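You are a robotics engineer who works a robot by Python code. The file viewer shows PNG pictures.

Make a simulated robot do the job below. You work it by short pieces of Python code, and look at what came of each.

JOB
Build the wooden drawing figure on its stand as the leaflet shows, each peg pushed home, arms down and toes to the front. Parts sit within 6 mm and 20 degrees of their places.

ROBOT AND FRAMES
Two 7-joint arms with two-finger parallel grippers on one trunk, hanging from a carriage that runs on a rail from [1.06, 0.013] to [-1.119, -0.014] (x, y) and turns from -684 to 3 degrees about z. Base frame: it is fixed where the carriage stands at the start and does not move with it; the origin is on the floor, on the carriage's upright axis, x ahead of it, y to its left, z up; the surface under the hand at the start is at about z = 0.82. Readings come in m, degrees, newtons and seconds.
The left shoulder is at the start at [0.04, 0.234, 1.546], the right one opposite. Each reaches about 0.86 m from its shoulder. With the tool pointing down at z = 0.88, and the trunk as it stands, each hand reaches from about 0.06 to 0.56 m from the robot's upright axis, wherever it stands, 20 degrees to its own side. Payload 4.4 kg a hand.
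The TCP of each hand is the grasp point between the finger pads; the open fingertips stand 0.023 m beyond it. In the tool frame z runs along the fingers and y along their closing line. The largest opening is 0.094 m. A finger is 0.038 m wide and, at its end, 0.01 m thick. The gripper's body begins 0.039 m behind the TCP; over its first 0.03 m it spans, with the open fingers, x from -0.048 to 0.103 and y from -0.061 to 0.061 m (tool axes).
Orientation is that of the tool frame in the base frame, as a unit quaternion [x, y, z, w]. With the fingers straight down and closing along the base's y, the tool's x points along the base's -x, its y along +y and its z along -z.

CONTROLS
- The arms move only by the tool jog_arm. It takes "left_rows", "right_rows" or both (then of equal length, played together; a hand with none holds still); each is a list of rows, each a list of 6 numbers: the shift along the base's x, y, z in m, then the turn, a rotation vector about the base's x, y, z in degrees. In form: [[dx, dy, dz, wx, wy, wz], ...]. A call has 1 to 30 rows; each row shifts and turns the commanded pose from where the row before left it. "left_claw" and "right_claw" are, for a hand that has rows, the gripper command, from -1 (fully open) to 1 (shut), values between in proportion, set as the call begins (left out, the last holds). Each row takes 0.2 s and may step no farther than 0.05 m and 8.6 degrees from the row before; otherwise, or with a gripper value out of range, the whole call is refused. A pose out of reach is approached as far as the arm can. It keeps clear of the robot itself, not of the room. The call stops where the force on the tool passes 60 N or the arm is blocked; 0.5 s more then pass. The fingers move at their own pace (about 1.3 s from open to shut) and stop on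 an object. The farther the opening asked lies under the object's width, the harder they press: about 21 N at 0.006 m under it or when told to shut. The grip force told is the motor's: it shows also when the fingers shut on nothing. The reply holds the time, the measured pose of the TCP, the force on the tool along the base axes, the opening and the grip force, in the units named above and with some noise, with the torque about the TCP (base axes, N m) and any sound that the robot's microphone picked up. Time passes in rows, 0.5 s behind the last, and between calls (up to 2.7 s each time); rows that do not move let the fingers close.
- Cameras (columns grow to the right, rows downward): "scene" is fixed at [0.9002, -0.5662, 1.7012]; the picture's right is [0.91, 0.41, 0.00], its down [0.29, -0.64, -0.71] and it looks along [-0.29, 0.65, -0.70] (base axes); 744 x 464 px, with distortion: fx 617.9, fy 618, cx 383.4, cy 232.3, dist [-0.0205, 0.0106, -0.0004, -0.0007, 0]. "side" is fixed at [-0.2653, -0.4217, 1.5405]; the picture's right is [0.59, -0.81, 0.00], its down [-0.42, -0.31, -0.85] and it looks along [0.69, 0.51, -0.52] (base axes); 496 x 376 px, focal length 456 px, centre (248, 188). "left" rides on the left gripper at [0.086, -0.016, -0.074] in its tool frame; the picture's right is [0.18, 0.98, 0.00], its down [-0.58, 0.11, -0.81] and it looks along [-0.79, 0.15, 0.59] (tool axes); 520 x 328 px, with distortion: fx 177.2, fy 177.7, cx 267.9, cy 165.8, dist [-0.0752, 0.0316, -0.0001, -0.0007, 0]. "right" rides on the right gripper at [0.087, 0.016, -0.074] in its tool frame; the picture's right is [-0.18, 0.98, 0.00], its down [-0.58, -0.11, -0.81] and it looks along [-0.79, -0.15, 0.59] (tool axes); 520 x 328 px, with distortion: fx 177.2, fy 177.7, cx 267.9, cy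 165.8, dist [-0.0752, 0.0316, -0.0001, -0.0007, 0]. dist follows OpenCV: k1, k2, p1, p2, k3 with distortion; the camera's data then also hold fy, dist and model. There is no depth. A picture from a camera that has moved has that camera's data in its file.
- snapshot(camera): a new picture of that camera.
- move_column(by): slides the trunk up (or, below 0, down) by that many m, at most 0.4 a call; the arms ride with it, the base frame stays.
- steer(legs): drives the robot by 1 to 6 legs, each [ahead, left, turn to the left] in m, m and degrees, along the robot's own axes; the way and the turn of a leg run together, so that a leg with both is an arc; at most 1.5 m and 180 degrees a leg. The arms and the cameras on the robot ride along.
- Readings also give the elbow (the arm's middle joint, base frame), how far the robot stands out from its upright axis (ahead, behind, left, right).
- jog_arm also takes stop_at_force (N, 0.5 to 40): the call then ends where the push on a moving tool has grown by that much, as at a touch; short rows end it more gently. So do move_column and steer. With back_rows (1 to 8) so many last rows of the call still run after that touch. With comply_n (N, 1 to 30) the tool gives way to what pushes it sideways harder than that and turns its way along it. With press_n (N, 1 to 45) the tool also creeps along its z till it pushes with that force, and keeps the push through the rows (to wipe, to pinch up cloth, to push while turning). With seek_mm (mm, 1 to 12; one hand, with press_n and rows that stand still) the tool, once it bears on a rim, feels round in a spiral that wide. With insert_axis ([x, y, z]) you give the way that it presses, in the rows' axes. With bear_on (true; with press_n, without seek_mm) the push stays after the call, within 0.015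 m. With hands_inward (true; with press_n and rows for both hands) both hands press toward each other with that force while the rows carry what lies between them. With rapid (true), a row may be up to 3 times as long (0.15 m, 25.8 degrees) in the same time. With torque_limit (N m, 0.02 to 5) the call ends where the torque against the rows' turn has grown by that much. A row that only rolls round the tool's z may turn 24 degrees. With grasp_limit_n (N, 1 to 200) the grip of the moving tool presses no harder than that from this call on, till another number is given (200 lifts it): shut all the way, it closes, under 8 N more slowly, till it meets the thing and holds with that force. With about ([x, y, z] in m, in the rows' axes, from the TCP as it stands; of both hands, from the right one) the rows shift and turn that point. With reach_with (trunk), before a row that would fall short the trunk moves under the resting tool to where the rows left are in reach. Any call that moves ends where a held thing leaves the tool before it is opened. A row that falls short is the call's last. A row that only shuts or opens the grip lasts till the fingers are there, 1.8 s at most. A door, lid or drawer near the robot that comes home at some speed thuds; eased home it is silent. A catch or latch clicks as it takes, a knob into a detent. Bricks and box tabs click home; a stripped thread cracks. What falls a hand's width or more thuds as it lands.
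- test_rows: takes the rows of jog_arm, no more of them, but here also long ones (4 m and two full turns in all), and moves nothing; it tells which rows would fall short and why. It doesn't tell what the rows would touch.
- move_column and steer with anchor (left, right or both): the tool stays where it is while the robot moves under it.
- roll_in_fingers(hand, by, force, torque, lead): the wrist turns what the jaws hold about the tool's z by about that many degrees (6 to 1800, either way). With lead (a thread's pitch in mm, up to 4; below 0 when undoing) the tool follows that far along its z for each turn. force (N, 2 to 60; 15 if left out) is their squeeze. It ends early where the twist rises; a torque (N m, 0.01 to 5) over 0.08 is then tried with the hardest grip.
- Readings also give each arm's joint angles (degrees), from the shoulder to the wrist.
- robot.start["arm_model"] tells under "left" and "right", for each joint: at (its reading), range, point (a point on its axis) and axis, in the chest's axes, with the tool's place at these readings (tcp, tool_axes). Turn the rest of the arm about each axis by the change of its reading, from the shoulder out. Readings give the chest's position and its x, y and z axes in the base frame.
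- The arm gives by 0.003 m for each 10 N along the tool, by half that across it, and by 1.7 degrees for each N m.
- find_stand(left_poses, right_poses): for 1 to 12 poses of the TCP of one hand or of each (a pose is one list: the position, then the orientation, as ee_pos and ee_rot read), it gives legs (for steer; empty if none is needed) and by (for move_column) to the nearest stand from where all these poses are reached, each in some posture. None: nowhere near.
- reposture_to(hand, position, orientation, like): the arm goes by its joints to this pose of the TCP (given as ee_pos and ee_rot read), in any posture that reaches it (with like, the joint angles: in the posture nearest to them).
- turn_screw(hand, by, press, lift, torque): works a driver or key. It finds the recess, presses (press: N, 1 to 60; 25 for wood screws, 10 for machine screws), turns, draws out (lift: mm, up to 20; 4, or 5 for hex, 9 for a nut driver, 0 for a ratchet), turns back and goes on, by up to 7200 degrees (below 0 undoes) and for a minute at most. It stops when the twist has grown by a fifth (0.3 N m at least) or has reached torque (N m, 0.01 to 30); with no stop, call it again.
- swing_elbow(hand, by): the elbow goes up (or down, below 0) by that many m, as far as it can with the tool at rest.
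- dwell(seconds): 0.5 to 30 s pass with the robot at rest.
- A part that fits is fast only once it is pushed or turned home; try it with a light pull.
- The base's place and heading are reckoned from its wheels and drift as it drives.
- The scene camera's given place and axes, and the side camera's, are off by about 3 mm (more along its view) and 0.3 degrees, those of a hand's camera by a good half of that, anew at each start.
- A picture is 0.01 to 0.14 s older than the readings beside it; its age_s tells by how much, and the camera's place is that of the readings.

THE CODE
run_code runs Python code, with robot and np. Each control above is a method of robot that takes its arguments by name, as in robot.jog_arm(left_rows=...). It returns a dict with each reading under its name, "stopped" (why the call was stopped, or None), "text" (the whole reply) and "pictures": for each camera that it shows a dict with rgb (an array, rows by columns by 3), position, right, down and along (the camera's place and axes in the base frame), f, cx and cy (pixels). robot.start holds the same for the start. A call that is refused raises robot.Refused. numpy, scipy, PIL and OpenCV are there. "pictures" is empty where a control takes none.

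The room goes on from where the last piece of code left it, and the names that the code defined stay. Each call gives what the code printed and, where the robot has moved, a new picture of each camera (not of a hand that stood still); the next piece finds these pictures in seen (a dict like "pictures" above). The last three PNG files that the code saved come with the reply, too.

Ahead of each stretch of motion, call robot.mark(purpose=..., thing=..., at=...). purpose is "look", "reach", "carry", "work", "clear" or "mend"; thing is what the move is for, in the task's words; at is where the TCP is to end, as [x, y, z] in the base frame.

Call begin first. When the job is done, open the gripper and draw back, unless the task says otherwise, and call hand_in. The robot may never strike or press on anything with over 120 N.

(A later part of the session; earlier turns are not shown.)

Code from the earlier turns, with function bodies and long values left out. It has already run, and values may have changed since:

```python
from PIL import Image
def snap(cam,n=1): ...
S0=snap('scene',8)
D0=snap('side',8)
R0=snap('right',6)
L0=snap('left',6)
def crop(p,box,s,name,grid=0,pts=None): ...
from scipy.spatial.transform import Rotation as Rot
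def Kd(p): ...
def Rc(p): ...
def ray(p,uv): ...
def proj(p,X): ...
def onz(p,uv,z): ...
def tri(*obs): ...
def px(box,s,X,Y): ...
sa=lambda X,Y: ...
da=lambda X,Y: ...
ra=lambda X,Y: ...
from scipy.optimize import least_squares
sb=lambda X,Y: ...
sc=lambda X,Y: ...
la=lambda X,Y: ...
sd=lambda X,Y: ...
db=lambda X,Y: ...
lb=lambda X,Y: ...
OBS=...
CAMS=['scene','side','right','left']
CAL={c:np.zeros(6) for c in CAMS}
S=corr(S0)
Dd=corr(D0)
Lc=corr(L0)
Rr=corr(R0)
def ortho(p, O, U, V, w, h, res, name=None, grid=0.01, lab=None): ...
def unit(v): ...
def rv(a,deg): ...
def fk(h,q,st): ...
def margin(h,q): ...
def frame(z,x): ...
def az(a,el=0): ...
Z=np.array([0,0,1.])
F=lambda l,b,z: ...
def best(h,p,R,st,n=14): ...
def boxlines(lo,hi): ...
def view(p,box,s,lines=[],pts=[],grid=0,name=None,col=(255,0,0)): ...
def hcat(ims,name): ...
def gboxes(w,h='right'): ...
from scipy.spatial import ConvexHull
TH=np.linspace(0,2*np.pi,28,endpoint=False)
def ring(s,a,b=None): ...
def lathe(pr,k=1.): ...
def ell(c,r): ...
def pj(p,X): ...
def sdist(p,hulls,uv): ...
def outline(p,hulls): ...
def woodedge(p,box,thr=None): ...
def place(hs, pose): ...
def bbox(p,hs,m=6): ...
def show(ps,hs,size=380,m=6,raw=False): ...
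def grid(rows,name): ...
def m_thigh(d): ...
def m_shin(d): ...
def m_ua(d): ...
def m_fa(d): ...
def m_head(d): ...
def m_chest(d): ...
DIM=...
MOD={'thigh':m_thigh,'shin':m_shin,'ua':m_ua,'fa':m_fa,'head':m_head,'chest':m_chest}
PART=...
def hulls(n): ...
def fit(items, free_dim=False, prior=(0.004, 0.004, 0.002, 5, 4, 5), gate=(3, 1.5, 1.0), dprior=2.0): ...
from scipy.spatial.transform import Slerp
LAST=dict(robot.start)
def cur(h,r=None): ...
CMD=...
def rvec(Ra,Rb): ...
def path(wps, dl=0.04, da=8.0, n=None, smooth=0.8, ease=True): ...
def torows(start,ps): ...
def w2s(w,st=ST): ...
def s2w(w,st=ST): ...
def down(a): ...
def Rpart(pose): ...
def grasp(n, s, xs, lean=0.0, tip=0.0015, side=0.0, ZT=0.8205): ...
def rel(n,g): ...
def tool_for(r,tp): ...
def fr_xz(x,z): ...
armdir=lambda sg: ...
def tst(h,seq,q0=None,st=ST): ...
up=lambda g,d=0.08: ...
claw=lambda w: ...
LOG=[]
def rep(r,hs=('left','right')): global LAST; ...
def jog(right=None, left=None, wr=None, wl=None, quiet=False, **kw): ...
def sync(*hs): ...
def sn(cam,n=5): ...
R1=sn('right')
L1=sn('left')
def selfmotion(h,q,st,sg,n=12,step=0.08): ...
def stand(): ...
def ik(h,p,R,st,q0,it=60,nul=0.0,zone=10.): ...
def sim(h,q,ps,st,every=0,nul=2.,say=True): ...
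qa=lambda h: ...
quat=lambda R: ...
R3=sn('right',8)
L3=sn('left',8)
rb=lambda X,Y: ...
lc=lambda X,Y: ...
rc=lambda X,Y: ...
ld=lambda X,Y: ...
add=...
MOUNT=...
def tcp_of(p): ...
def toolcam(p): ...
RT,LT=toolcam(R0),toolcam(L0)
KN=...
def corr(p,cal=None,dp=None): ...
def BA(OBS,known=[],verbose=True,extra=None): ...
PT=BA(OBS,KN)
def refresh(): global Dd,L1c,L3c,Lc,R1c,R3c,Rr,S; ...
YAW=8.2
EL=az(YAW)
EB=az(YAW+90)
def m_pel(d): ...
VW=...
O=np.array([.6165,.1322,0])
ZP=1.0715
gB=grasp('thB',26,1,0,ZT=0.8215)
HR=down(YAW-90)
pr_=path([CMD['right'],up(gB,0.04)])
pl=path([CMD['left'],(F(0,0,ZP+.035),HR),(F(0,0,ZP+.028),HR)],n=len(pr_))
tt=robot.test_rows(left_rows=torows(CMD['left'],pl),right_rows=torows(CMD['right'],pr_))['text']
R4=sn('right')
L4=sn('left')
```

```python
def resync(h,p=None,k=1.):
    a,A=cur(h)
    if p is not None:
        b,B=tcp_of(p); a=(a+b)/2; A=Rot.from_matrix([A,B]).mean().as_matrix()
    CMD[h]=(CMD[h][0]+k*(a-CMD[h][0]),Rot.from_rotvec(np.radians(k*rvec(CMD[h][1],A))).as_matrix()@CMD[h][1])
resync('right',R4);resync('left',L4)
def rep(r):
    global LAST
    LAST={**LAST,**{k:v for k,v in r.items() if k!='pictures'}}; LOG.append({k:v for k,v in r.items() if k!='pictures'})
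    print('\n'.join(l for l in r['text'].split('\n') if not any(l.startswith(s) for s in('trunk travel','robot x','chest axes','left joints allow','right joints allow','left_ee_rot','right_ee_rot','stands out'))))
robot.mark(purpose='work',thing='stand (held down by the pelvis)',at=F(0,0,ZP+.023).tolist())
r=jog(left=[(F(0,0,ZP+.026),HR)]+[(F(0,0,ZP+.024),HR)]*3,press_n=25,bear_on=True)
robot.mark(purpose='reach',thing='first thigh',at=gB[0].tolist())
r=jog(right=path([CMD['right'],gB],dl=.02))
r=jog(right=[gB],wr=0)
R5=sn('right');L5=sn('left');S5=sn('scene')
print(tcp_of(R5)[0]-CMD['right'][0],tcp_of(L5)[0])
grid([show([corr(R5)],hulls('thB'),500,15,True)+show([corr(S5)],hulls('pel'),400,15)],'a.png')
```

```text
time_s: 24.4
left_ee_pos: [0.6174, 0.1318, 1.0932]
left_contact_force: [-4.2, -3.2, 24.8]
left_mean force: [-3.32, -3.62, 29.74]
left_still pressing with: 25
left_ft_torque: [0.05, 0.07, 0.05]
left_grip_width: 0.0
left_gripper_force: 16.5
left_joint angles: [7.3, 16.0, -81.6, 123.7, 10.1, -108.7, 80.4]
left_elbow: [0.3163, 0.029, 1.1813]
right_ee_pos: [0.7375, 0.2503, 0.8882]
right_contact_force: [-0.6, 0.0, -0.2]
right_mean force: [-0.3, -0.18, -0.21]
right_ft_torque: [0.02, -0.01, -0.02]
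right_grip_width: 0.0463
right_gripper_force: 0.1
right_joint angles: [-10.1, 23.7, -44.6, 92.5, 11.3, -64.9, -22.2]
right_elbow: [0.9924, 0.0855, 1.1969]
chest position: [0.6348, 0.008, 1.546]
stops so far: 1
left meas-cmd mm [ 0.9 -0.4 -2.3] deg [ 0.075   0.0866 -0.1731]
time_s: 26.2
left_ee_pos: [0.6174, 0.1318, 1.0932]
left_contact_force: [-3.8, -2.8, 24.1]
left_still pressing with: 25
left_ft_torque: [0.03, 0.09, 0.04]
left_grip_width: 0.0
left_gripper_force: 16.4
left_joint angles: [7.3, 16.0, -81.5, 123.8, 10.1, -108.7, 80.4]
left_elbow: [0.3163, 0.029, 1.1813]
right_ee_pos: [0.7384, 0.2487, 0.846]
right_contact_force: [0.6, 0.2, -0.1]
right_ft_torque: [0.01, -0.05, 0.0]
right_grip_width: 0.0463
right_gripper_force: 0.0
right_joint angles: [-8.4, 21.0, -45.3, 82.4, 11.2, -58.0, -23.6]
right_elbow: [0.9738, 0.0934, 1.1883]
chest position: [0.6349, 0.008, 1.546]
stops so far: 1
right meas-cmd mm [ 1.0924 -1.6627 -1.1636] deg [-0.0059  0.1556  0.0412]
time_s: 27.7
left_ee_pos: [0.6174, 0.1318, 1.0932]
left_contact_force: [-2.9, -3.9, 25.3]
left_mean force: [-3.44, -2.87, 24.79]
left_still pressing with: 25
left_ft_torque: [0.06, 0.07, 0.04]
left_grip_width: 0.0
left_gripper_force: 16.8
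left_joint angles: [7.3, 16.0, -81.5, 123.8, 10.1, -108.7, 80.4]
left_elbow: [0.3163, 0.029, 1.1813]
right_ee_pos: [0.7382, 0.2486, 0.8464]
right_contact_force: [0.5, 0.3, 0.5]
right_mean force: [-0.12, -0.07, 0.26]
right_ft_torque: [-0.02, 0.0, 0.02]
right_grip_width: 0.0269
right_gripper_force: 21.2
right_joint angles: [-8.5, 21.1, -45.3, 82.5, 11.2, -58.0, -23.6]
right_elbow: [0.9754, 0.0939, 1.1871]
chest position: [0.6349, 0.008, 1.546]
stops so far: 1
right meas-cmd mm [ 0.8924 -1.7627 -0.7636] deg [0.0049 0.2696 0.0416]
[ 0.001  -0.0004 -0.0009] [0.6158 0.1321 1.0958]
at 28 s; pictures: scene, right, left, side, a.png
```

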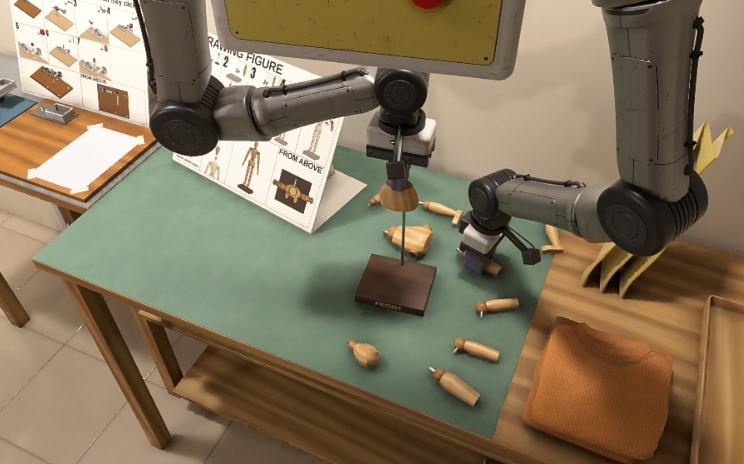

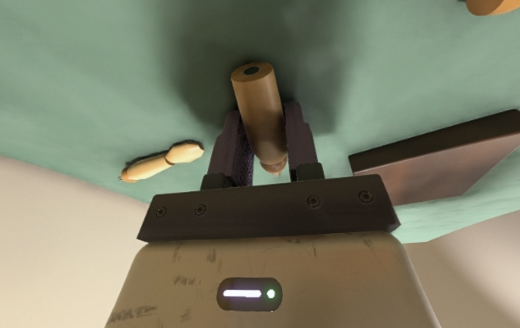

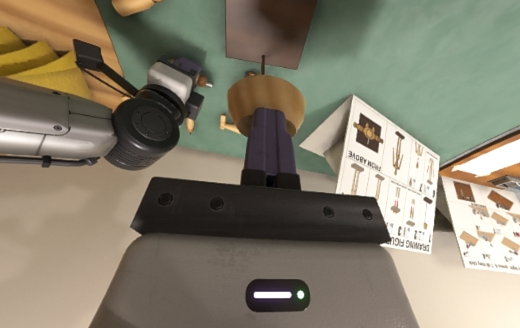

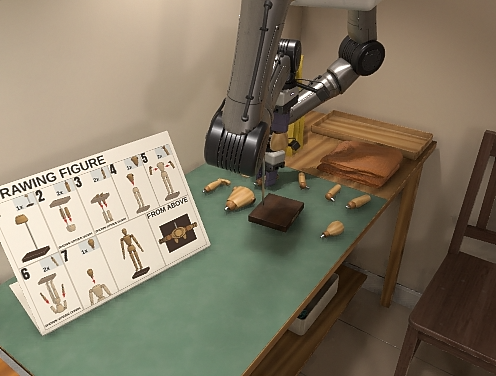

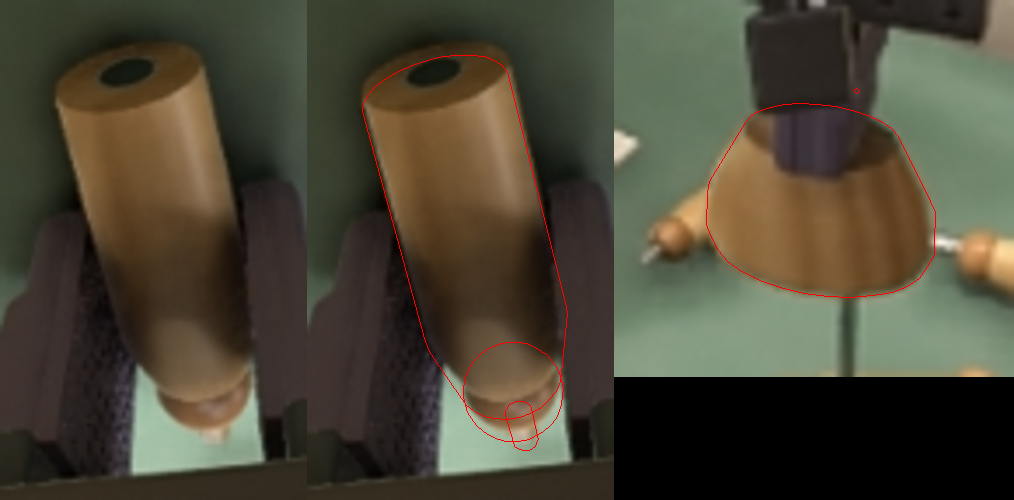

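```python
def boxpts(lo,hi,d=.004):
    g=[np.linspace(a,b,max(2,int((b-a)/d)+1)) for a,b in zip(lo,hi)]; X=np.stack(np.meshgrid(*g,indexing='ij'),-1).reshape(-1,3)
    return X[(np.isclose(X,lo)|np.isclose(X,hi)).any(1)]
_GP={}
def gpts(w,h):
    key=(round(w,4),h)
    if key not in _GP:
        s=1 if h=='right' else -1
        f=np.vstack([boxpts([-.019,w/2,.003],[.019,w/2+.0105,.023],.003),boxpts([-.02,w/2,-.039],[.02,w/2+.014,.003])])
        b=np.vstack([boxpts([-.025,-.049,-.058],[.025,.049,-.039]),boxpts([-.029,-.049,-.107],[.029,.049,-.058],.006),boxpts([-.05,-.02,-.1],[-.028,.02,-.056],.006),boxpts([.078,s*.018-.016,-.101],[.116,s*.018+.016,-.063],.006),boxpts([.03,s*.01-.012,-.125],[.09,s*.01+.012,-.09],.008)])
        _GP[key]=(np.vstack([f,f*[1,-1,1]]),b)
    return _GP[key]
def cyl(c,a,r,hl,n=5):
    a=unit(a);u=unit(np.cross(a,[.3,.5,.8]));v=np.cross(a,u)
    return np.vstack([c+a*t+r*(np.outer(np.cos(TH),u)+np.outer(np.sin(TH),v)) for t in np.linspace(-hl,hl,n)])
def armpts(h,q,st):
    p,R,P,A=fk(h,q,st)
    return np.vstack([cyl(P[5],A[5],.043,.056),cyl(P[3],A[3],.058,.065),cyl((P[3]+P[5])/2,P[5]-P[3],.048,.13,14),cyl((P[1]+P[3])/2,P[3]-P[1],.058,.17,12),cyl(p-R[:,2]*.12,R[:,2],.04,.015)])
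def bx(lo,hi): return np.array([[x,y,z] for x in(lo[0],hi[0]) for y in(lo[1],hi[1]) for z in(lo[2],hi[2])])
def envh():
    E={'table':[bx([-.06,-.1,.7],[1.3,.49,.821])],'wall':[bx([-1,.51,0],[2,.7,2.5])],'base':[np.array([F(*c) for c in bx([-.065,-.055,.82],[.065,.055,.8385])])],
    'rod':[cyl(F(0,.042,.95),Z,.003,.112),cyl(F(0,.028,1.058),EB,.003,.016)],'bag':[np.vstack([bx([.925,.275,.82],[1.02,.44,.83]),bx([.97,.29,1.1],[1.09,.44,1.13])])],'sweater':[bx([.9,-.06,.82],[1.12,.18,.87])]}
    a,b,c=PT['lfBL'],PT['lfBR'],PT['lfTR']; bd=np.array([a,b,c,a+c-b]); f=PT['lfFoot']
    E['leaflet']=[np.vstack([bd,bd+[.001,.005,-.002]]),np.vstack([np.array([a,b,f,a+f-b])+d for d in(0,Z*.004)])]
    for n in PART: E[n]=hulls(n)[:-1] if n=='pel' else hulls(n)
    return E
def eqs(E): return {n:[(ConvexHull(H).equations,H.mean(0),np.linalg.norm(H-H.mean(0),axis=1).max()) for H in hs] for n,hs in E.items()}
def mind(X,Es):
    d=1.
    for e,c,r in Es:
        Y=X[np.linalg.norm(X-c,axis=1)<r+.05]
        if len(Y): d=min(d,(Y@e[:,:3].T+e[:,3]).max(1).min())
    return d
def heldh(n,rl,t): return [h@(t[1]@rl[1]).T*1e-3+t[0]+t[1]@rl[0] for h in MOD[PART[n][0]](DIM[PART[n][0]])]
def check(h,ps,w,held=None,rl=None,skip=(),lim=.02,q0=None,start=None,other=True,test=True):
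    E=envh(); st=stand(); o='left' if h=='right' else 'right'
    if other:
        t=CMD[o] if other is True else other; E['otherhand']=[bx(*b)@t[1].T+t[0] for b in gboxes(LAST[o+'_grip_width'],o)]+[cyl(t[0]-.162*t[1][:,2],t[1][:,2],.06,.045)]
    Es=eqs({n:v for n,v in E.items() if n!=held and n not in skip}); Q=sim(h,qa(h) if q0 is None else q0,ps,st,nul=0.3); out={}
    prev=start or CMD[h]
    for i,(t1,q) in enumerate(zip(ps,Q)):
        for t in(((prev[0]+t1[0])/2,Rot.from_matrix([prev[1],t1[1]]).mean().as_matrix()),t1):
            f,b=gpts(w,h); G={'finger':f@t[1].T+t[0],'body':b@t[1].T+t[0]}
            if t is t1: G['arm']=armpts(h,q,st)
            if held: G['part']=np.vstack(heldh(held,rl,t))[::2]
            for g,X in G.items():
                for n,e in Es.items():
                    d=mind(X,e)
                    if d<(lim if g!='arm' else .05) and d<out.get((g,n),(9,))[0]: out[g,n]=(d,i)
        prev=t1
    print('  clear:',', '.join('%s-%s %.1f@%d'%(g,n,d*1000,i) for (g,n),(d,i) in sorted(out.items(),key=lambda a:a[1][0])))
    if test and start is None and len(ps)<=30: print('  ',robot.test_rows(**{h+'_rows':torows(CMD[h],ps)})['text'])
    return Q
RL=rel('thB',(gB[0]+[.0005,-.0005,-.0005],gB[1])); RL=(RL[0]*[1,0,1],RL[1]); print(RL)
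ZB=1.0295; HIP=.019
Rleg=fr_xz(-Z,EL)
leg=lambda l,z,b=0,R=None: tool_for(RL,(F(l,b,z),Rleg if R is None else R))
def mix(A,B,t): return Slerp([0,1],Rot.from_matrix([A,B]))(t).as_matrix()
t1=leg(.035,ZB-.0205-.010)
ps=path([CMD['right'],up(gB,.045),(F(.11,.045,.955),mix(gB[1],t1[1],.45)),(t1[0]+.025*EL,mix(gB[1],t1[1],.92)),t1])
_=check('right',ps,.027,'thB',RL)
_=check('right',path([t1,leg(-HIP,ZB-.0205-.008),leg(-HIP,ZB-.011)]),.04,'thB',RL,q0=_[-1],start=t1)
```

```text
(array([-0.0266, -0.    ,  0.0136]), array([[ 1.    , -0.    , -0.    ],
       [-0.    , -0.9984, -0.0561],
       [-0.    ,  0.0561, -0.9984]]))
right n 14 end [  24.   31. -122.   80.   45.   53.  -23.] elbow [0.9935 0.2547 1.2338] min margin 25 err 0.0
  clear: part-table 7.8@0, part-pel 9.7@13, finger-table 11.2@0, body-ua1 16.1@13, arm-bag 20.8@12
   every row is in reach
right n 3 end [  24.   28. -119.   84.   48.   46.  -27.] elbow [0.9734 0.2543 1.2254] min margin 26 err 0.0
  clear: part-pel -9.8@2, finger-rod 5.8@1, body-pel 12.4@2, finger-pel 17.4@2, arm-bag 22.7@0
at 28 s; pictures: scene, side
```

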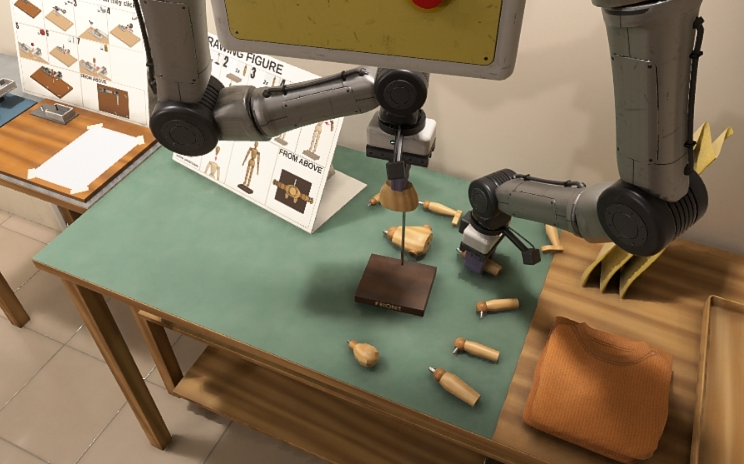

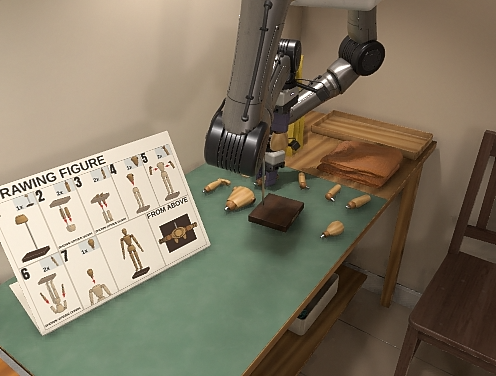

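```python
RL=(RL[0],np.diag([1.,-1,-1])); Rleg=fr_xz(-Z,az(YAW-18))
t1=leg(.035,ZB-.0205-.010,-.016)
ps=path([CMD['right'],up(gB,.04),(F(.125,.02,.93),mix(gB[1],t1[1],.2)),(t1[0]+.025*az(YAW-18),mix(gB[1],t1[1],.85)),t1])
Q=check('right',ps,.027,'thB',RL)
_=check('right',path([t1,leg(-HIP,ZB-.0205-.008),leg(-HIP,ZB-.011)]),.04,'thB',RL,q0=Q[-1],start=t1)
```

```text
right n 13 end [ -5.  34. -82.  81.  22.  46. -16.] elbow [1.0396 0.1151 1.2191] min margin 38 err 0.0
  clear: part-table 8.6@0, part-pel 10.2@12, finger-table 11.8@0, body-ua2 19.1@12, arm-sweater 49.4@12
   every row is in reach
right n 3 end [ -4.  30. -81.  85.  24.  38. -18.] elbow [1.0163 0.1152 1.207 ] min margin 52 err 0.0
  clear: part-pel -9.8@2, finger-rod 10.1@2, body-pel 12.4@2, finger-pel 17.4@2, body-base 18.5@0
at 28 s; pictures: scene, side
```

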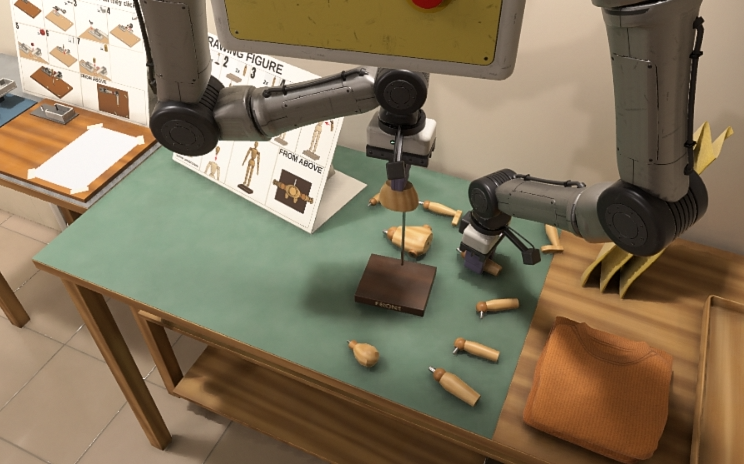

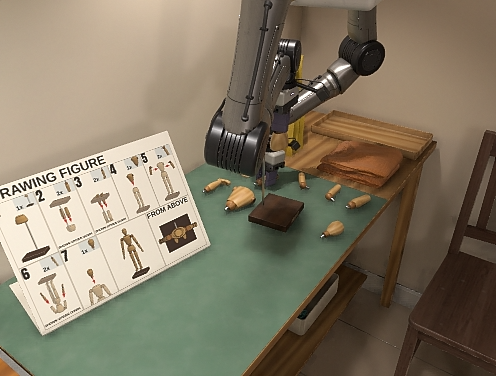

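```python
robot.mark(purpose='carry',thing='first thigh',at=leg(-HIP,ZB-.0285)[0].tolist())
r=jog(right=ps)
R6=sn('right',8);L6=sn('left');S6=sn('scene');D6=sn('side')
print(tcp_of(R6)[0]-CMD['right'][0],tcp_of(L6)[0])
hs=heldh('thB',RL,CMD['right'])+hulls('pel')[:1]
grid([show([corr(R6)],hs,600,10,True),show([corr(S6),corr(L6)],hs,450,10,True)],'a.png')
```

```text
time_s: 30.8
left_ee_pos: [0.6175, 0.1319, 1.0932]
left_contact_force: [-3.8, -2.8, 24.8]
left_still pressing with: 25
left_ft_torque: [0.05, 0.1, 0.0]
left_grip_width: 0.0
left_gripper_force: 16.1
left_joint angles: [7.3, 16.0, -81.6, 123.6, 10.1, -108.5, 80.4]
left_elbow: [0.3164, 0.0285, 1.1843]
right_ee_pos: [0.6688, 0.1185, 0.9709]
right_contact_force: [0.2, 0.3, -0.2]
right_ft_torque: [-0.01, -0.02, 0.04]
right_grip_width: 0.0269
right_gripper_force: 21.2
right_joint angles: [-4.5, 33.9, -82.7, 80.2, 22.9, 46.3, -16.5]
right_elbow: [1.0392, 0.1184, 1.2184]
chest position: [0.6353, 0.0079, 1.5481]
stops so far: 1
right meas-cmd mm [ 1.973  -0.5405 -1.4825] deg [-0.1684 -0.0669  0.0641]
[ 0.0014 -0.0006 -0.0004] [0.6158 0.1321 1.0958]
at 31 s; pictures: scene, right, side, a.png
```

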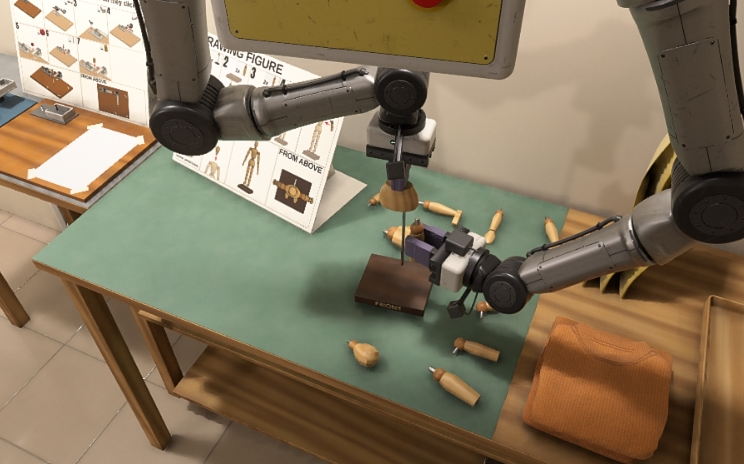

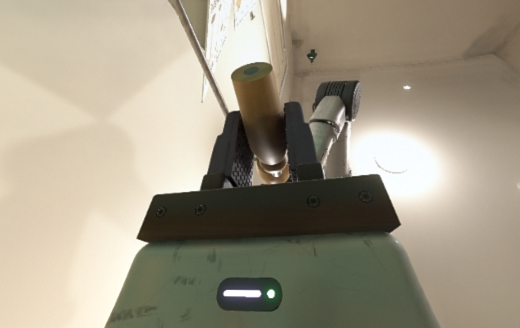

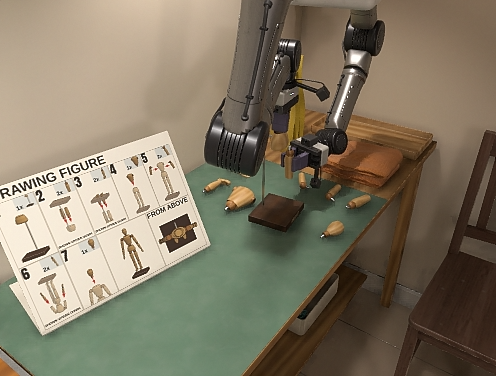

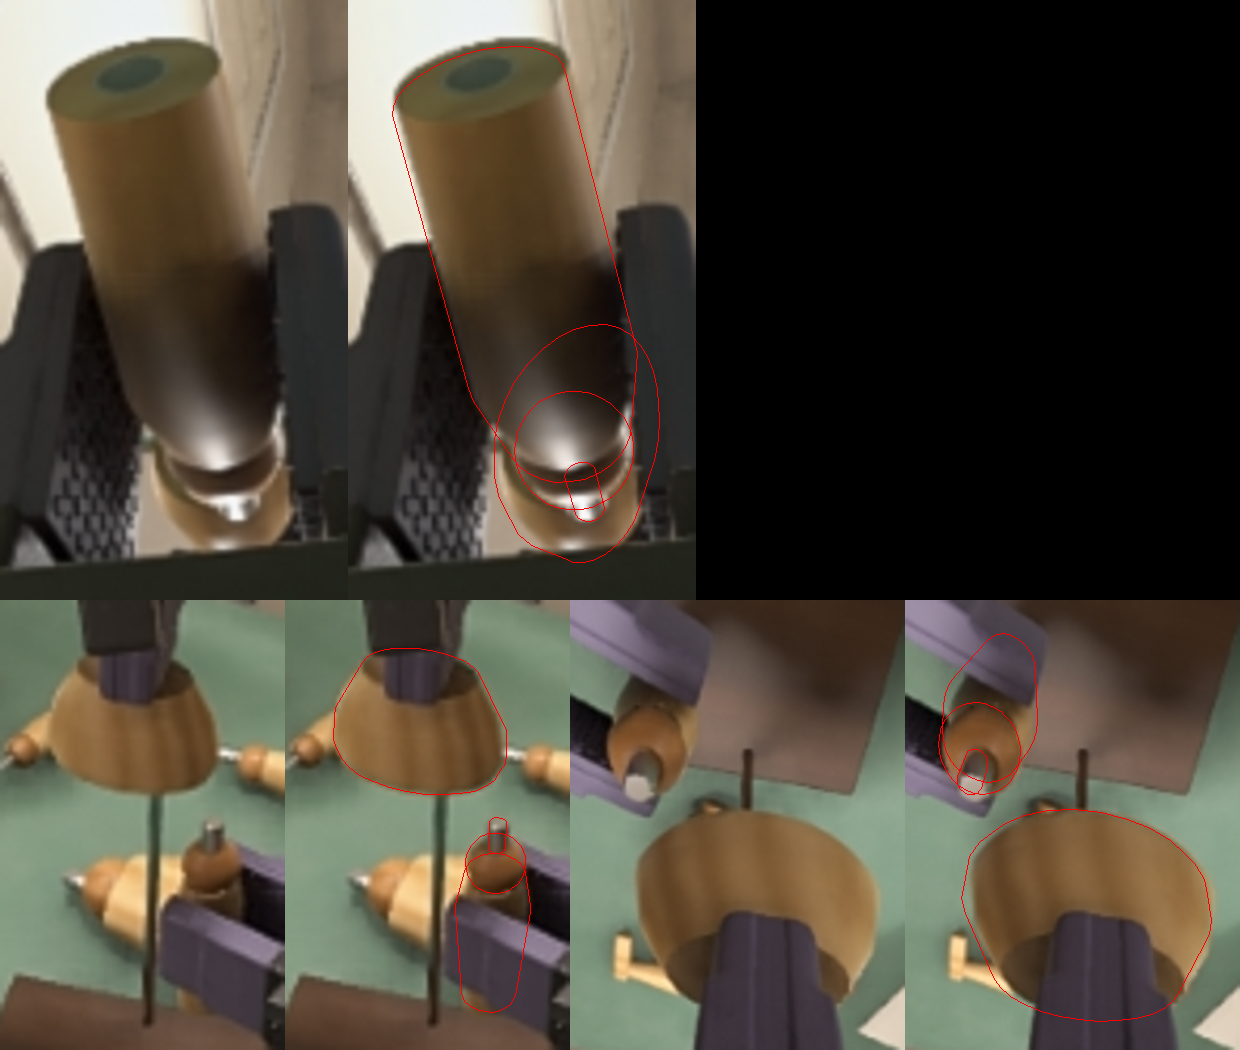

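```python
def zoom(p,X,half,size=420,pts=[],lines=[],gam=None):
    q=corr(p) if not p.get('done') else p; c=np.round(pj(q,np.array([X]))[0]).astype(int); b=[c[0]-half,c[1]-half,c[0]+half,c[1]+half]
    if gam: q=dict(q); q['rgb']=(255*(q['f32']/255)**gam).astype('u1')
    return view(q,b,size/(2*half),lines,pts),(p,b,size/(2*half))
PAN=[]
def panels(zs,name='a.png',ncol=3):
    global PAN
    PAN=[];sz=zs[0][0].width
    for i,(im,m) in enumerate(zs): PAN.append((m,(i%ncol)*sz,(i//ncol)*sz,sz))
    o=Image.new('RGB',(sz*min(ncol,len(zs)),sz*((len(zs)-1)//ncol+1)))
    for (im,m),(_,x,y,_) in zip(zs,PAN): o.paste(im,(x,y))
    o.save(name)
def pk(X,Y,pan=None):
    for (p,b,s),x,y,sz in (pan or PAN):
        if x<=X<x+sz and y<=Y<y+sz: return (p,px(b,s,X-x,Y-y))
def T3(*obs): return tri(*[(corr(p),uv) for p,uv in obs])
def shiftcmd(h,d): CMD[h]=(CMD[h][0]+np.array(d)*1e-3,CMD[h][1])
inF=lambda X:np.array([(X-O)@EL,(X-O)@EB,X[2]])*1000
shiftcmd('right',[1.2,-.7,-.8]); C6=CMD['right']
tipof=lambda t,s=-20.5: t[0]+t[1]@(RL[0]+RL[1]@[s*1e-3,0,0])
t2=leg(-HIP,ZB-.0205-.008)
r=jog(right=path([CMD['right'],t2],dl=.025))
R7=sn('right',8);L7=sn('left');S7=sn('scene');D7=sn('side'); C7=CMD['right']
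print(tcp_of(R7)[0]-CMD['right'][0])
a,b=tipof(C6),tipof(C7); hp=[F(-HIP,0,ZB),F(HIP,0,ZB)]
panels([zoom(L6,a,15,pts=[a]),zoom(S6,a,15,pts=[a]),zoom(D6,a,15,pts=[a]),zoom(R7,b,21,pts=[b]+hp),zoom(S7,b,30,pts=[b]),zoom(D7,b,30,pts=[b])])
```

```text
time_s: 31.9
left_ee_pos: [0.6175, 0.1319, 1.0932]
left_contact_force: [-3.8, -2.9, 24.1]
left_still pressing with: 25
left_ft_torque: [0.06, 0.12, -0.03]
left_grip_width: 0.0
left_gripper_force: 16.4
left_joint angles: [7.3, 16.0, -81.5, 123.6, 10.1, -108.5, 80.4]
left_elbow: [0.3157, 0.0285, 1.1831]
right_ee_pos: [0.6111, 0.127, 0.9725]
right_contact_force: [-0.6, -0.3, -0.5]
right_ft_torque: [0.0, -0.01, -0.02]
right_grip_width: 0.0269
right_gripper_force: 21.4
right_joint angles: [-3.1, 28.0, -81.5, 79.1, 23.1, 40.9, -16.7]
right_elbow: [1.0051, 0.1176, 1.2019]
chest position: [0.6353, 0.0079, 1.5481]
stops so far: 1
right meas-cmd mm [ 0.003  -0.175  -1.8825] deg [-0.1754 -0.1477 -0.1044]
[-0.0003  0.0017 -0.0002]
at 32 s; pictures: scene, right, side, a.png
```

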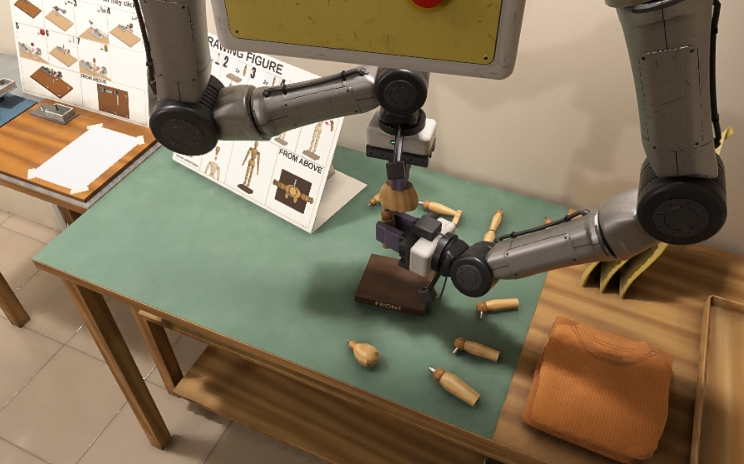

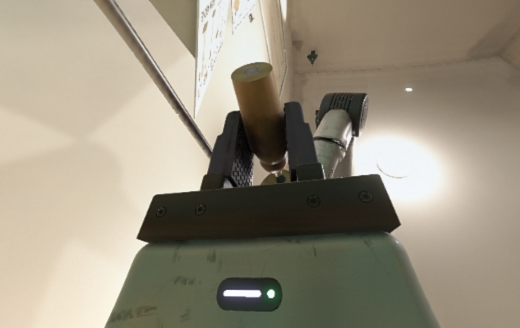

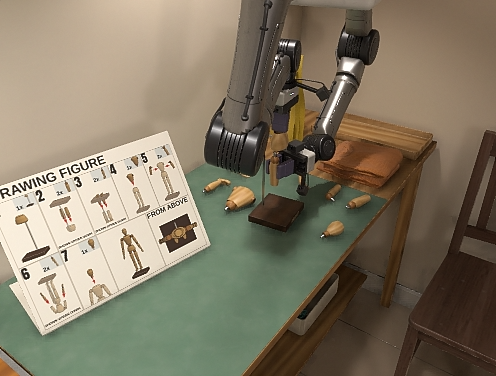

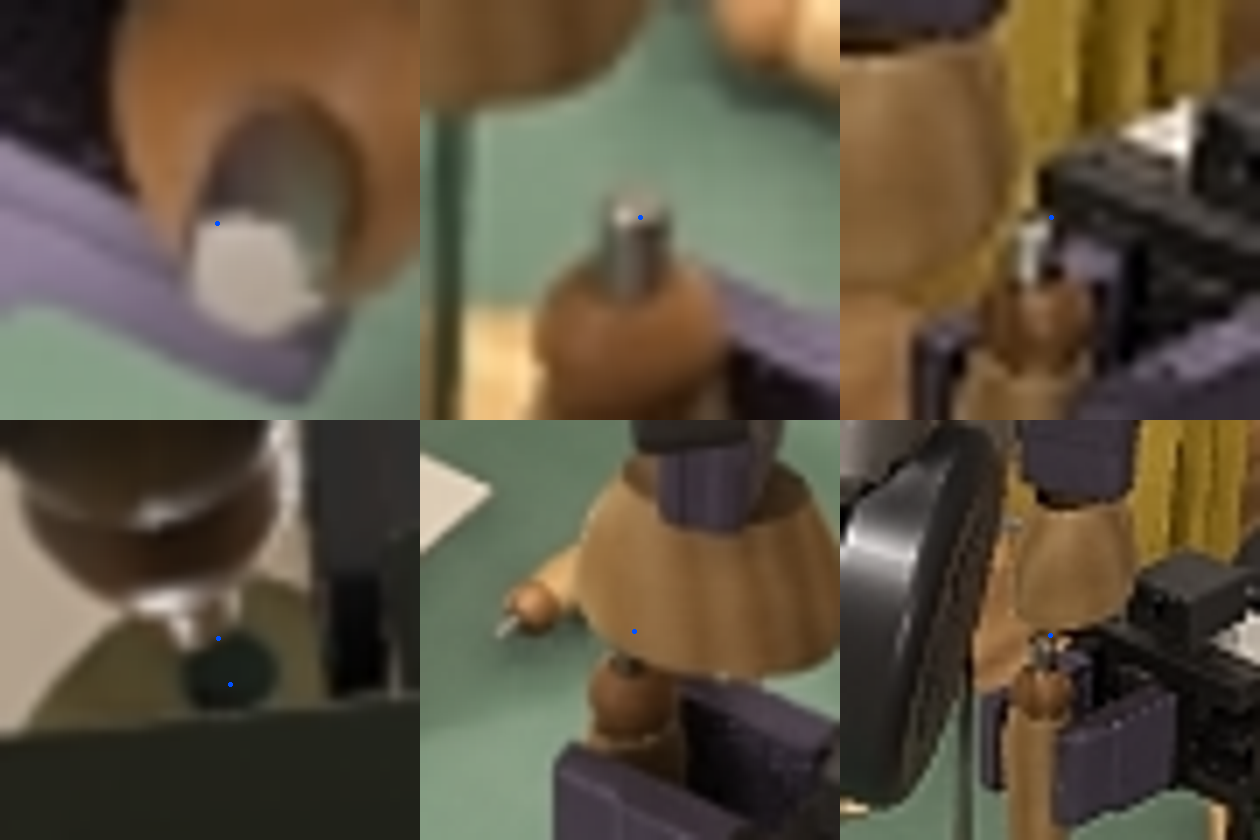

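```python
def setpose(p,t):
    m,M=MOUNT[p['cam']]; p['position']=t[0]+t[1]@m; p['right'],p['down'],p['along']=(t[1]@M).T; p.pop('_R',None)
TL=(np.array([.6170,.1320,1.0943]),tcp_of(L6)[1])
for p in(L5,L6,L7): setpose(p,TL)
setpose(R6,C6); setpose(R7,(C7[0]+[0,.0005,-.0005],C7[1]))
X,e=T3(pk(252,275),pk(635,215),pk(1040,225),(R6,pk(207,622)[1])); print(inF(X),e,inF(a),C6[1].T@(X-C6[0]))
X,e=T3(pk(252,275),(R6,pk(207,622)[1])); print(inF(X),e)
for z in(1.027,1.0295): print('hole',inF(onz(corr(R7),pk(228,667)[1],z)))
print('tip',inF(onz(corr(R7),pk(207,622)[1],X[2]+.0015)))
print('side: pelvis bottom',T3(pk(1050,632),(S7,pk(620,640)[1])))
hs=heldh('thB',RL,CMD['right'])+hulls('pel')[:1]
el=lambda z,a,b:np.array([F(a*np.cos(t),b*np.sin(t),z) for t in np.linspace(0,2*np.pi,40)])
ls=[el(ZB,.0308,.019),el(ZP,.0222,.0136)]
panels([zoom(L7,F(0,0,1.05),50,lines=outline(corr(L7),hs[-1:])+ls[1:]),zoom(S7,F(0,0,1.02),35,lines=outline(corr(S7),hs)),zoom(D7,F(0,0,1.02),30,lines=outline(corr(D7),hs)),zoom(R7,b,21,lines=ls[:1],gam=.6),zoom(D0,F(0,0,1.05),17,lines=ls),zoom(R6,F(0,0,1.03),21,lines=ls[:1],gam=.6)])
```

```text
[  34.8917  -15.9765 1018.3059] [np.float64(0.9), np.float64(0.5), np.float64(1.0), np.float64(1.4)] [  36.0879  -16.864  1018.7   ] [-0.0467 -0.0005  0.015 ]
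[  34.3113  -16.4641 1020.6286] [np.float64(0.5), np.float64(0.5)]
hole [ -19.3206   -1.295  1027.    ]
hole [ -20.7385   -0.5624 1029.5   ]
tip [ -20.7788    0.4461 1022.1286]
side: pelvis bottom (array([0.5956, 0.1272, 1.0225]), [np.float64(2.1), np.float64(2.1)])
at 32 s; pictures: a.png
```

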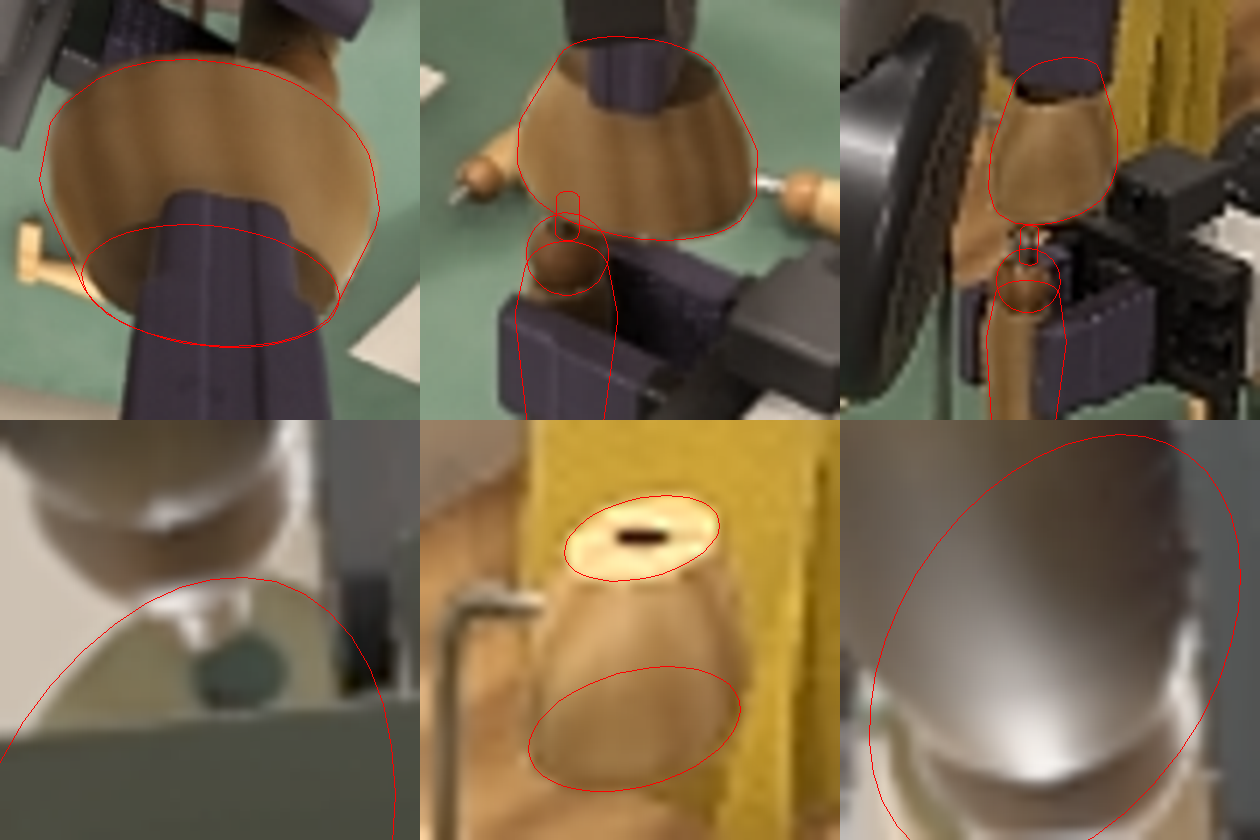

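```python
def line(t,d,step):
    n=max(1,int(np.ceil(np.linalg.norm(d)/step))); return [(t[0]+np.array(d)*(i+1)/n,t[1]) for i in range(n)]
t=(CMD['right'][0]-.0006*EB+.005*Z,CMD['right'][1])
robot.mark(purpose='work',thing='first thigh, peg into the hip',at=(t[0]+.014*Z).tolist())
r=jog(right=[t]+line(t,.015*Z,.0015),stop_at_force=5)
print('tip',inF(tipof(cur('right'))))
R8=sn('right');S8=sn('scene');D8=sn('side');L8=sn('left')
panels([zoom(R8,F(-.02,0,1.0),65),zoom(S8,F(0,0,1.02),35),zoom(D8,F(0,0,1.02),25)])
```

```text
time_s: 34.3
left_ee_pos: [0.6175, 0.1319, 1.0932]
left_contact_force: [-2.6, -2.9, 24.3]
left_still pressing with: 25
left_ft_torque: [0.06, 0.09, 0.01]
left_grip_width: 0.0
left_gripper_force: 16.3
left_joint angles: [7.3, 16.0, -81.5, 123.6, 10.1, -108.5, 80.4]
left_elbow: [0.316, 0.0312, 1.1839]
right_ee_pos: [0.6114, 0.1258, 0.992]
right_contact_force: [-1.6, -1.2, -2.8]
right_ft_torque: [0.03, -0.07, 0.01]
right_grip_width: 0.0269
right_gripper_force: 21.2
right_joint angles: [-4.2, 30.1, -80.4, 84.7, 23.4, 37.4, -18.2]
right_elbow: [1.0204, 0.1118, 1.2088]
chest position: [0.6353, 0.0079, 1.5481]
heard: snap
stops so far: 1
right meas-cmd mm [ 0.2174 -0.7811 -2.3825] deg [-0.1154 -0.3968  0.1448]
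tip [ -19.2161   -1.297  1039.0188]
at 34 s; pictures: scene, right, side, a.png
```

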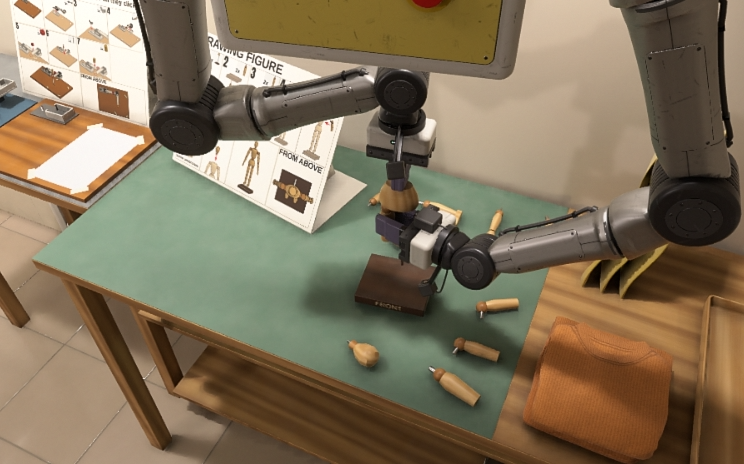

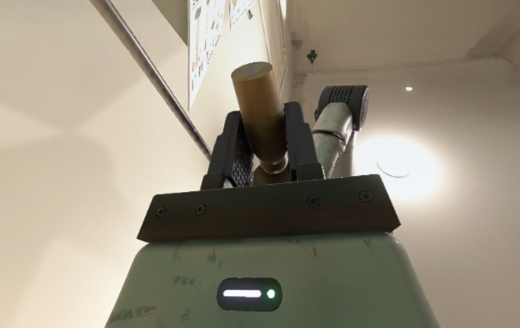

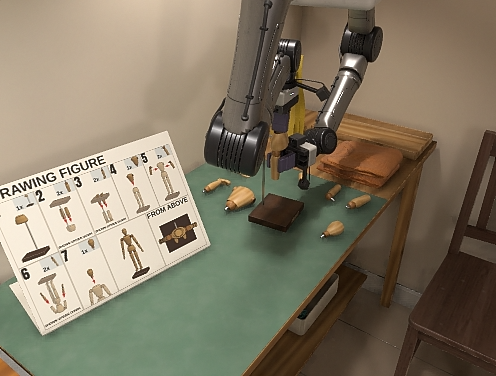

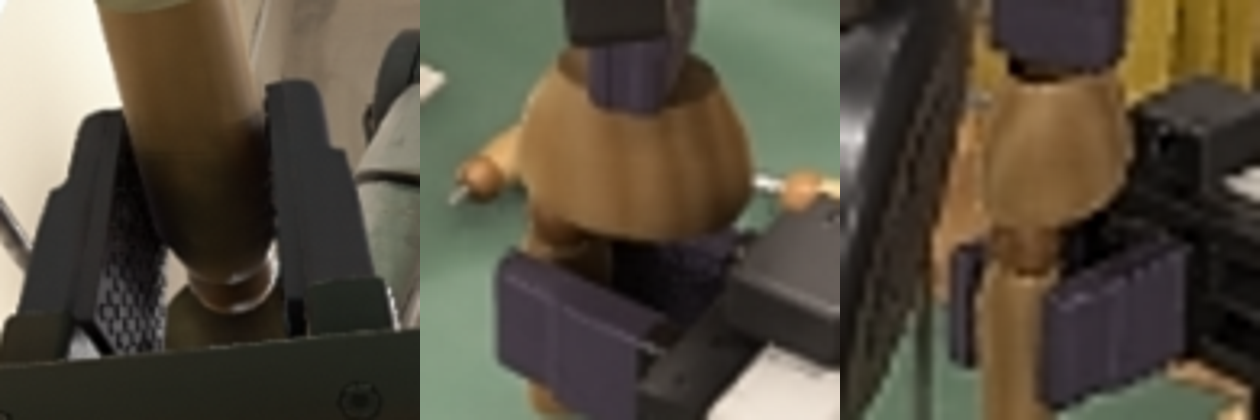

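```python
def nudge(h,d,hold=2,**kw):
    t=(CMD[h][0]+np.array(d),CMD[h][1]); return jog(**{h:[t]*(1+hold)},**kw)
def rep(r):
    global LAST
    LAST={**LAST,**{k:v for k,v in r.items() if k!='pictures'}}; LOG.append({k:v for k,v in r.items() if k!='pictures'})
    for h in('left','right'): print(h[0],'pos',r[h+'_ee_pos'],'F',r.get(h+'_mean force',r[h+'_contact_force']),'T',r[h+'_ft_torque'],'w',r[h+'_grip_width'],r[h+'_gripper_force'],'q',np.round(r[h+'_joint angles']).astype(int).tolist(),'elb',np.round(r[h+'_elbow'],3).tolist())
    print('  ','; '.join(l for l in r['text'].split('\n') if not any(s in l for s in('trunk travel','robot x','chest axes','joints allow','_ee_','stands out','_contact_force','_mean force','_ft_torque','_grip','_joint angles','_elbow:'))))
r=nudge('right',.001*Z)
```

```text
l pos [0.6175, 0.1319, 1.0932] F [-2.01, -2.21, 24.25] T [0.07, 0.11, 0.01] w 0.0 16.4 q [7, 16, -82, 124, 10, -108, 80] elb [0.317, 0.032, 1.182]
r pos [0.6111, 0.126, 0.994] F [-2.13, -0.65, -3.51] T [0.13, -0.1, 0.02] w 0.0269 21.0 q [-4, 30, -80, 85, 23, 37, -18] elb [1.02, 0.112, 1.209]
   time_s: 35.0; left_still pressing with: 25; chest position: [0.6352, 0.0079, 1.548]; stops so far: 1
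right meas-cmd mm [-0.0826 -0.5811 -1.3825] deg [ 0.0461 -0.4106 -0.0166]
at 35 s; pictures: scene, right, side
```

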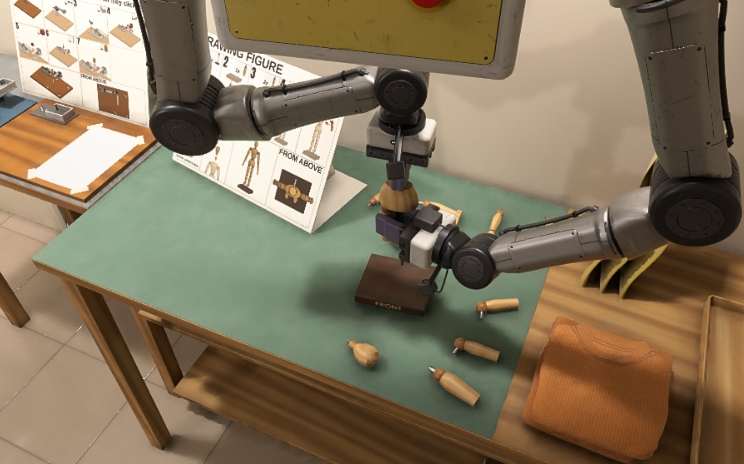

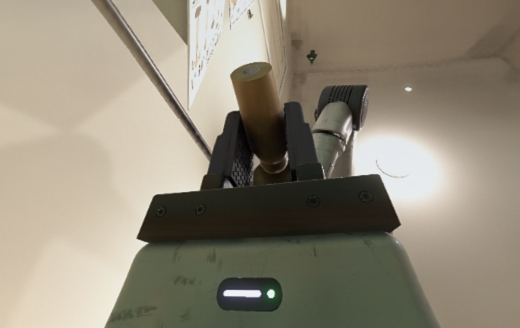

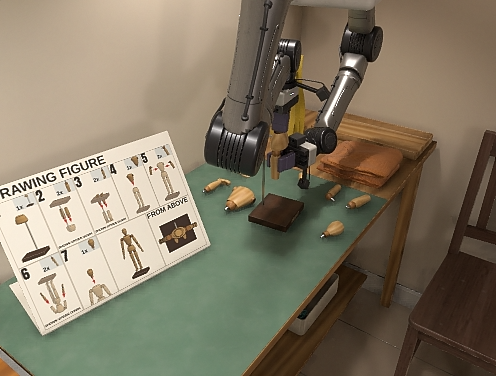

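```python
c0=CMD['right']
r=jog(right=line(c0,.004*Z,.0007),stop_at_force=6)
R9=sn('right');S9=sn('scene');D9=sn('side')
print(tcp_of(R9)[0],c0[0])
panels([zoom(R9,F(-.02,0,1.0),65),zoom(S9,F(0,0,1.02),35),zoom(D9,F(0,0,1.02),25)])
```

```text
l pos [0.6175, 0.1319, 1.0932] F [-2.9, -2.7, 25.0] T [0.05, 0.09, 0.01] w 0.0 16.1 q [7, 16, -82, 124, 10, -108, 80] elb [0.316, 0.03, 1.184]
r pos [0.611, 0.1261, 0.9945] F [-0.3, -1.0, 0.0] T [0.01, -0.08, -0.02] w 0.0269 20.9 q [-4, 30, -80, 85, 23, 38, -18] elb [1.02, 0.112, 1.209]
   time_s: 36.3; left_still pressing with: 25; chest position: [0.6353, 0.0079, 1.5483]; stops so far: 1; stopped in row 4 (right hand): the force on the tool changed by as much as was asked; the commanded pose now lies on the row's line, as far along as the tool got
right meas-cmd mm [-0.1826 -0.4811 -4.8825] deg [-0.0877 -0.0738 -0.0166]
[0.6113 0.1266 0.9954] [0.6112 0.1266 0.9954]
at 36 s; pictures: scene, right, side, a.png
```

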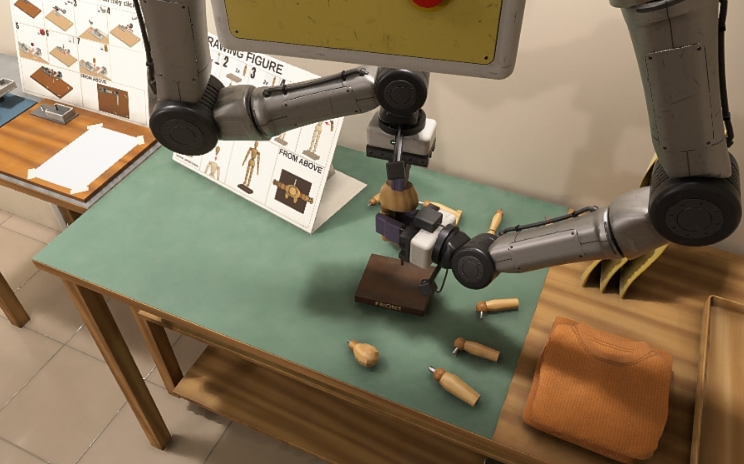

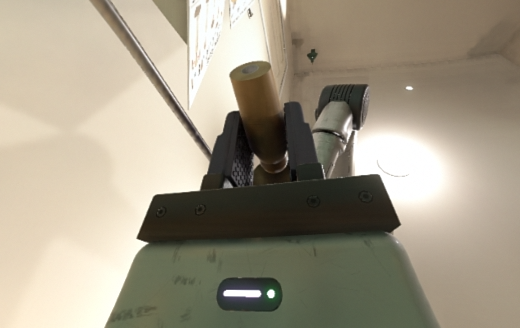

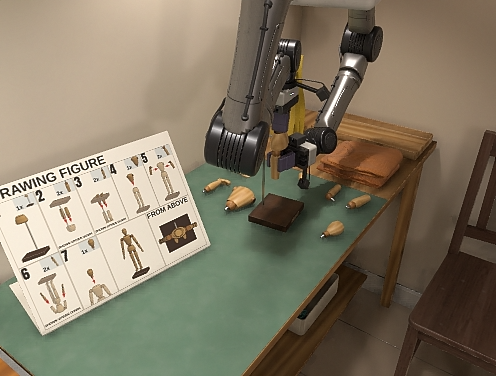

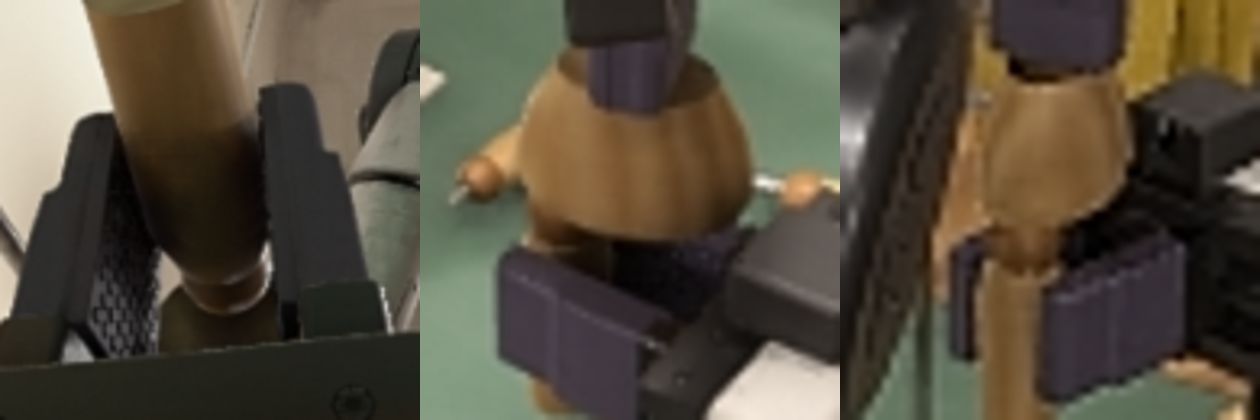

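```python
CMD['right']=(np.array([*c0[0][:2],.9952]),c0[1]); HOME1=CMD['right']
r=nudge('right',-.0012*Z)
R10=sn('right'); print(tcp_of(R10)[0])
```

```text
l pos [0.6176, 0.1319, 1.0932] F [-3.0, -2.55, 24.68] T [0.03, 0.09, 0.01] w 0.0 16.3 q [7, 16, -82, 124, 10, -109, 80] elb [0.316, 0.03, 1.184]
r pos [0.6105, 0.1236, 0.9922] F [0.68, -0.24, 0.09] T [-0.02, 0.04, 0.01] w 0.0269 20.5 q [-4, 30, -80, 84, 23, 38, -18] elb [1.017, 0.115, 1.208]
   time_s: 37.5; left_still pressing with: 25; chest position: [0.6354, 0.0079, 1.5481]; heard: pop; stops so far: 1
right meas-cmd mm [-0.6826 -2.9811 -1.8   ] deg [-0.1684 -0.0669 -0.0974]
[0.6114 0.1263 0.9937]
at 38 s; pictures: scene, right, side
```

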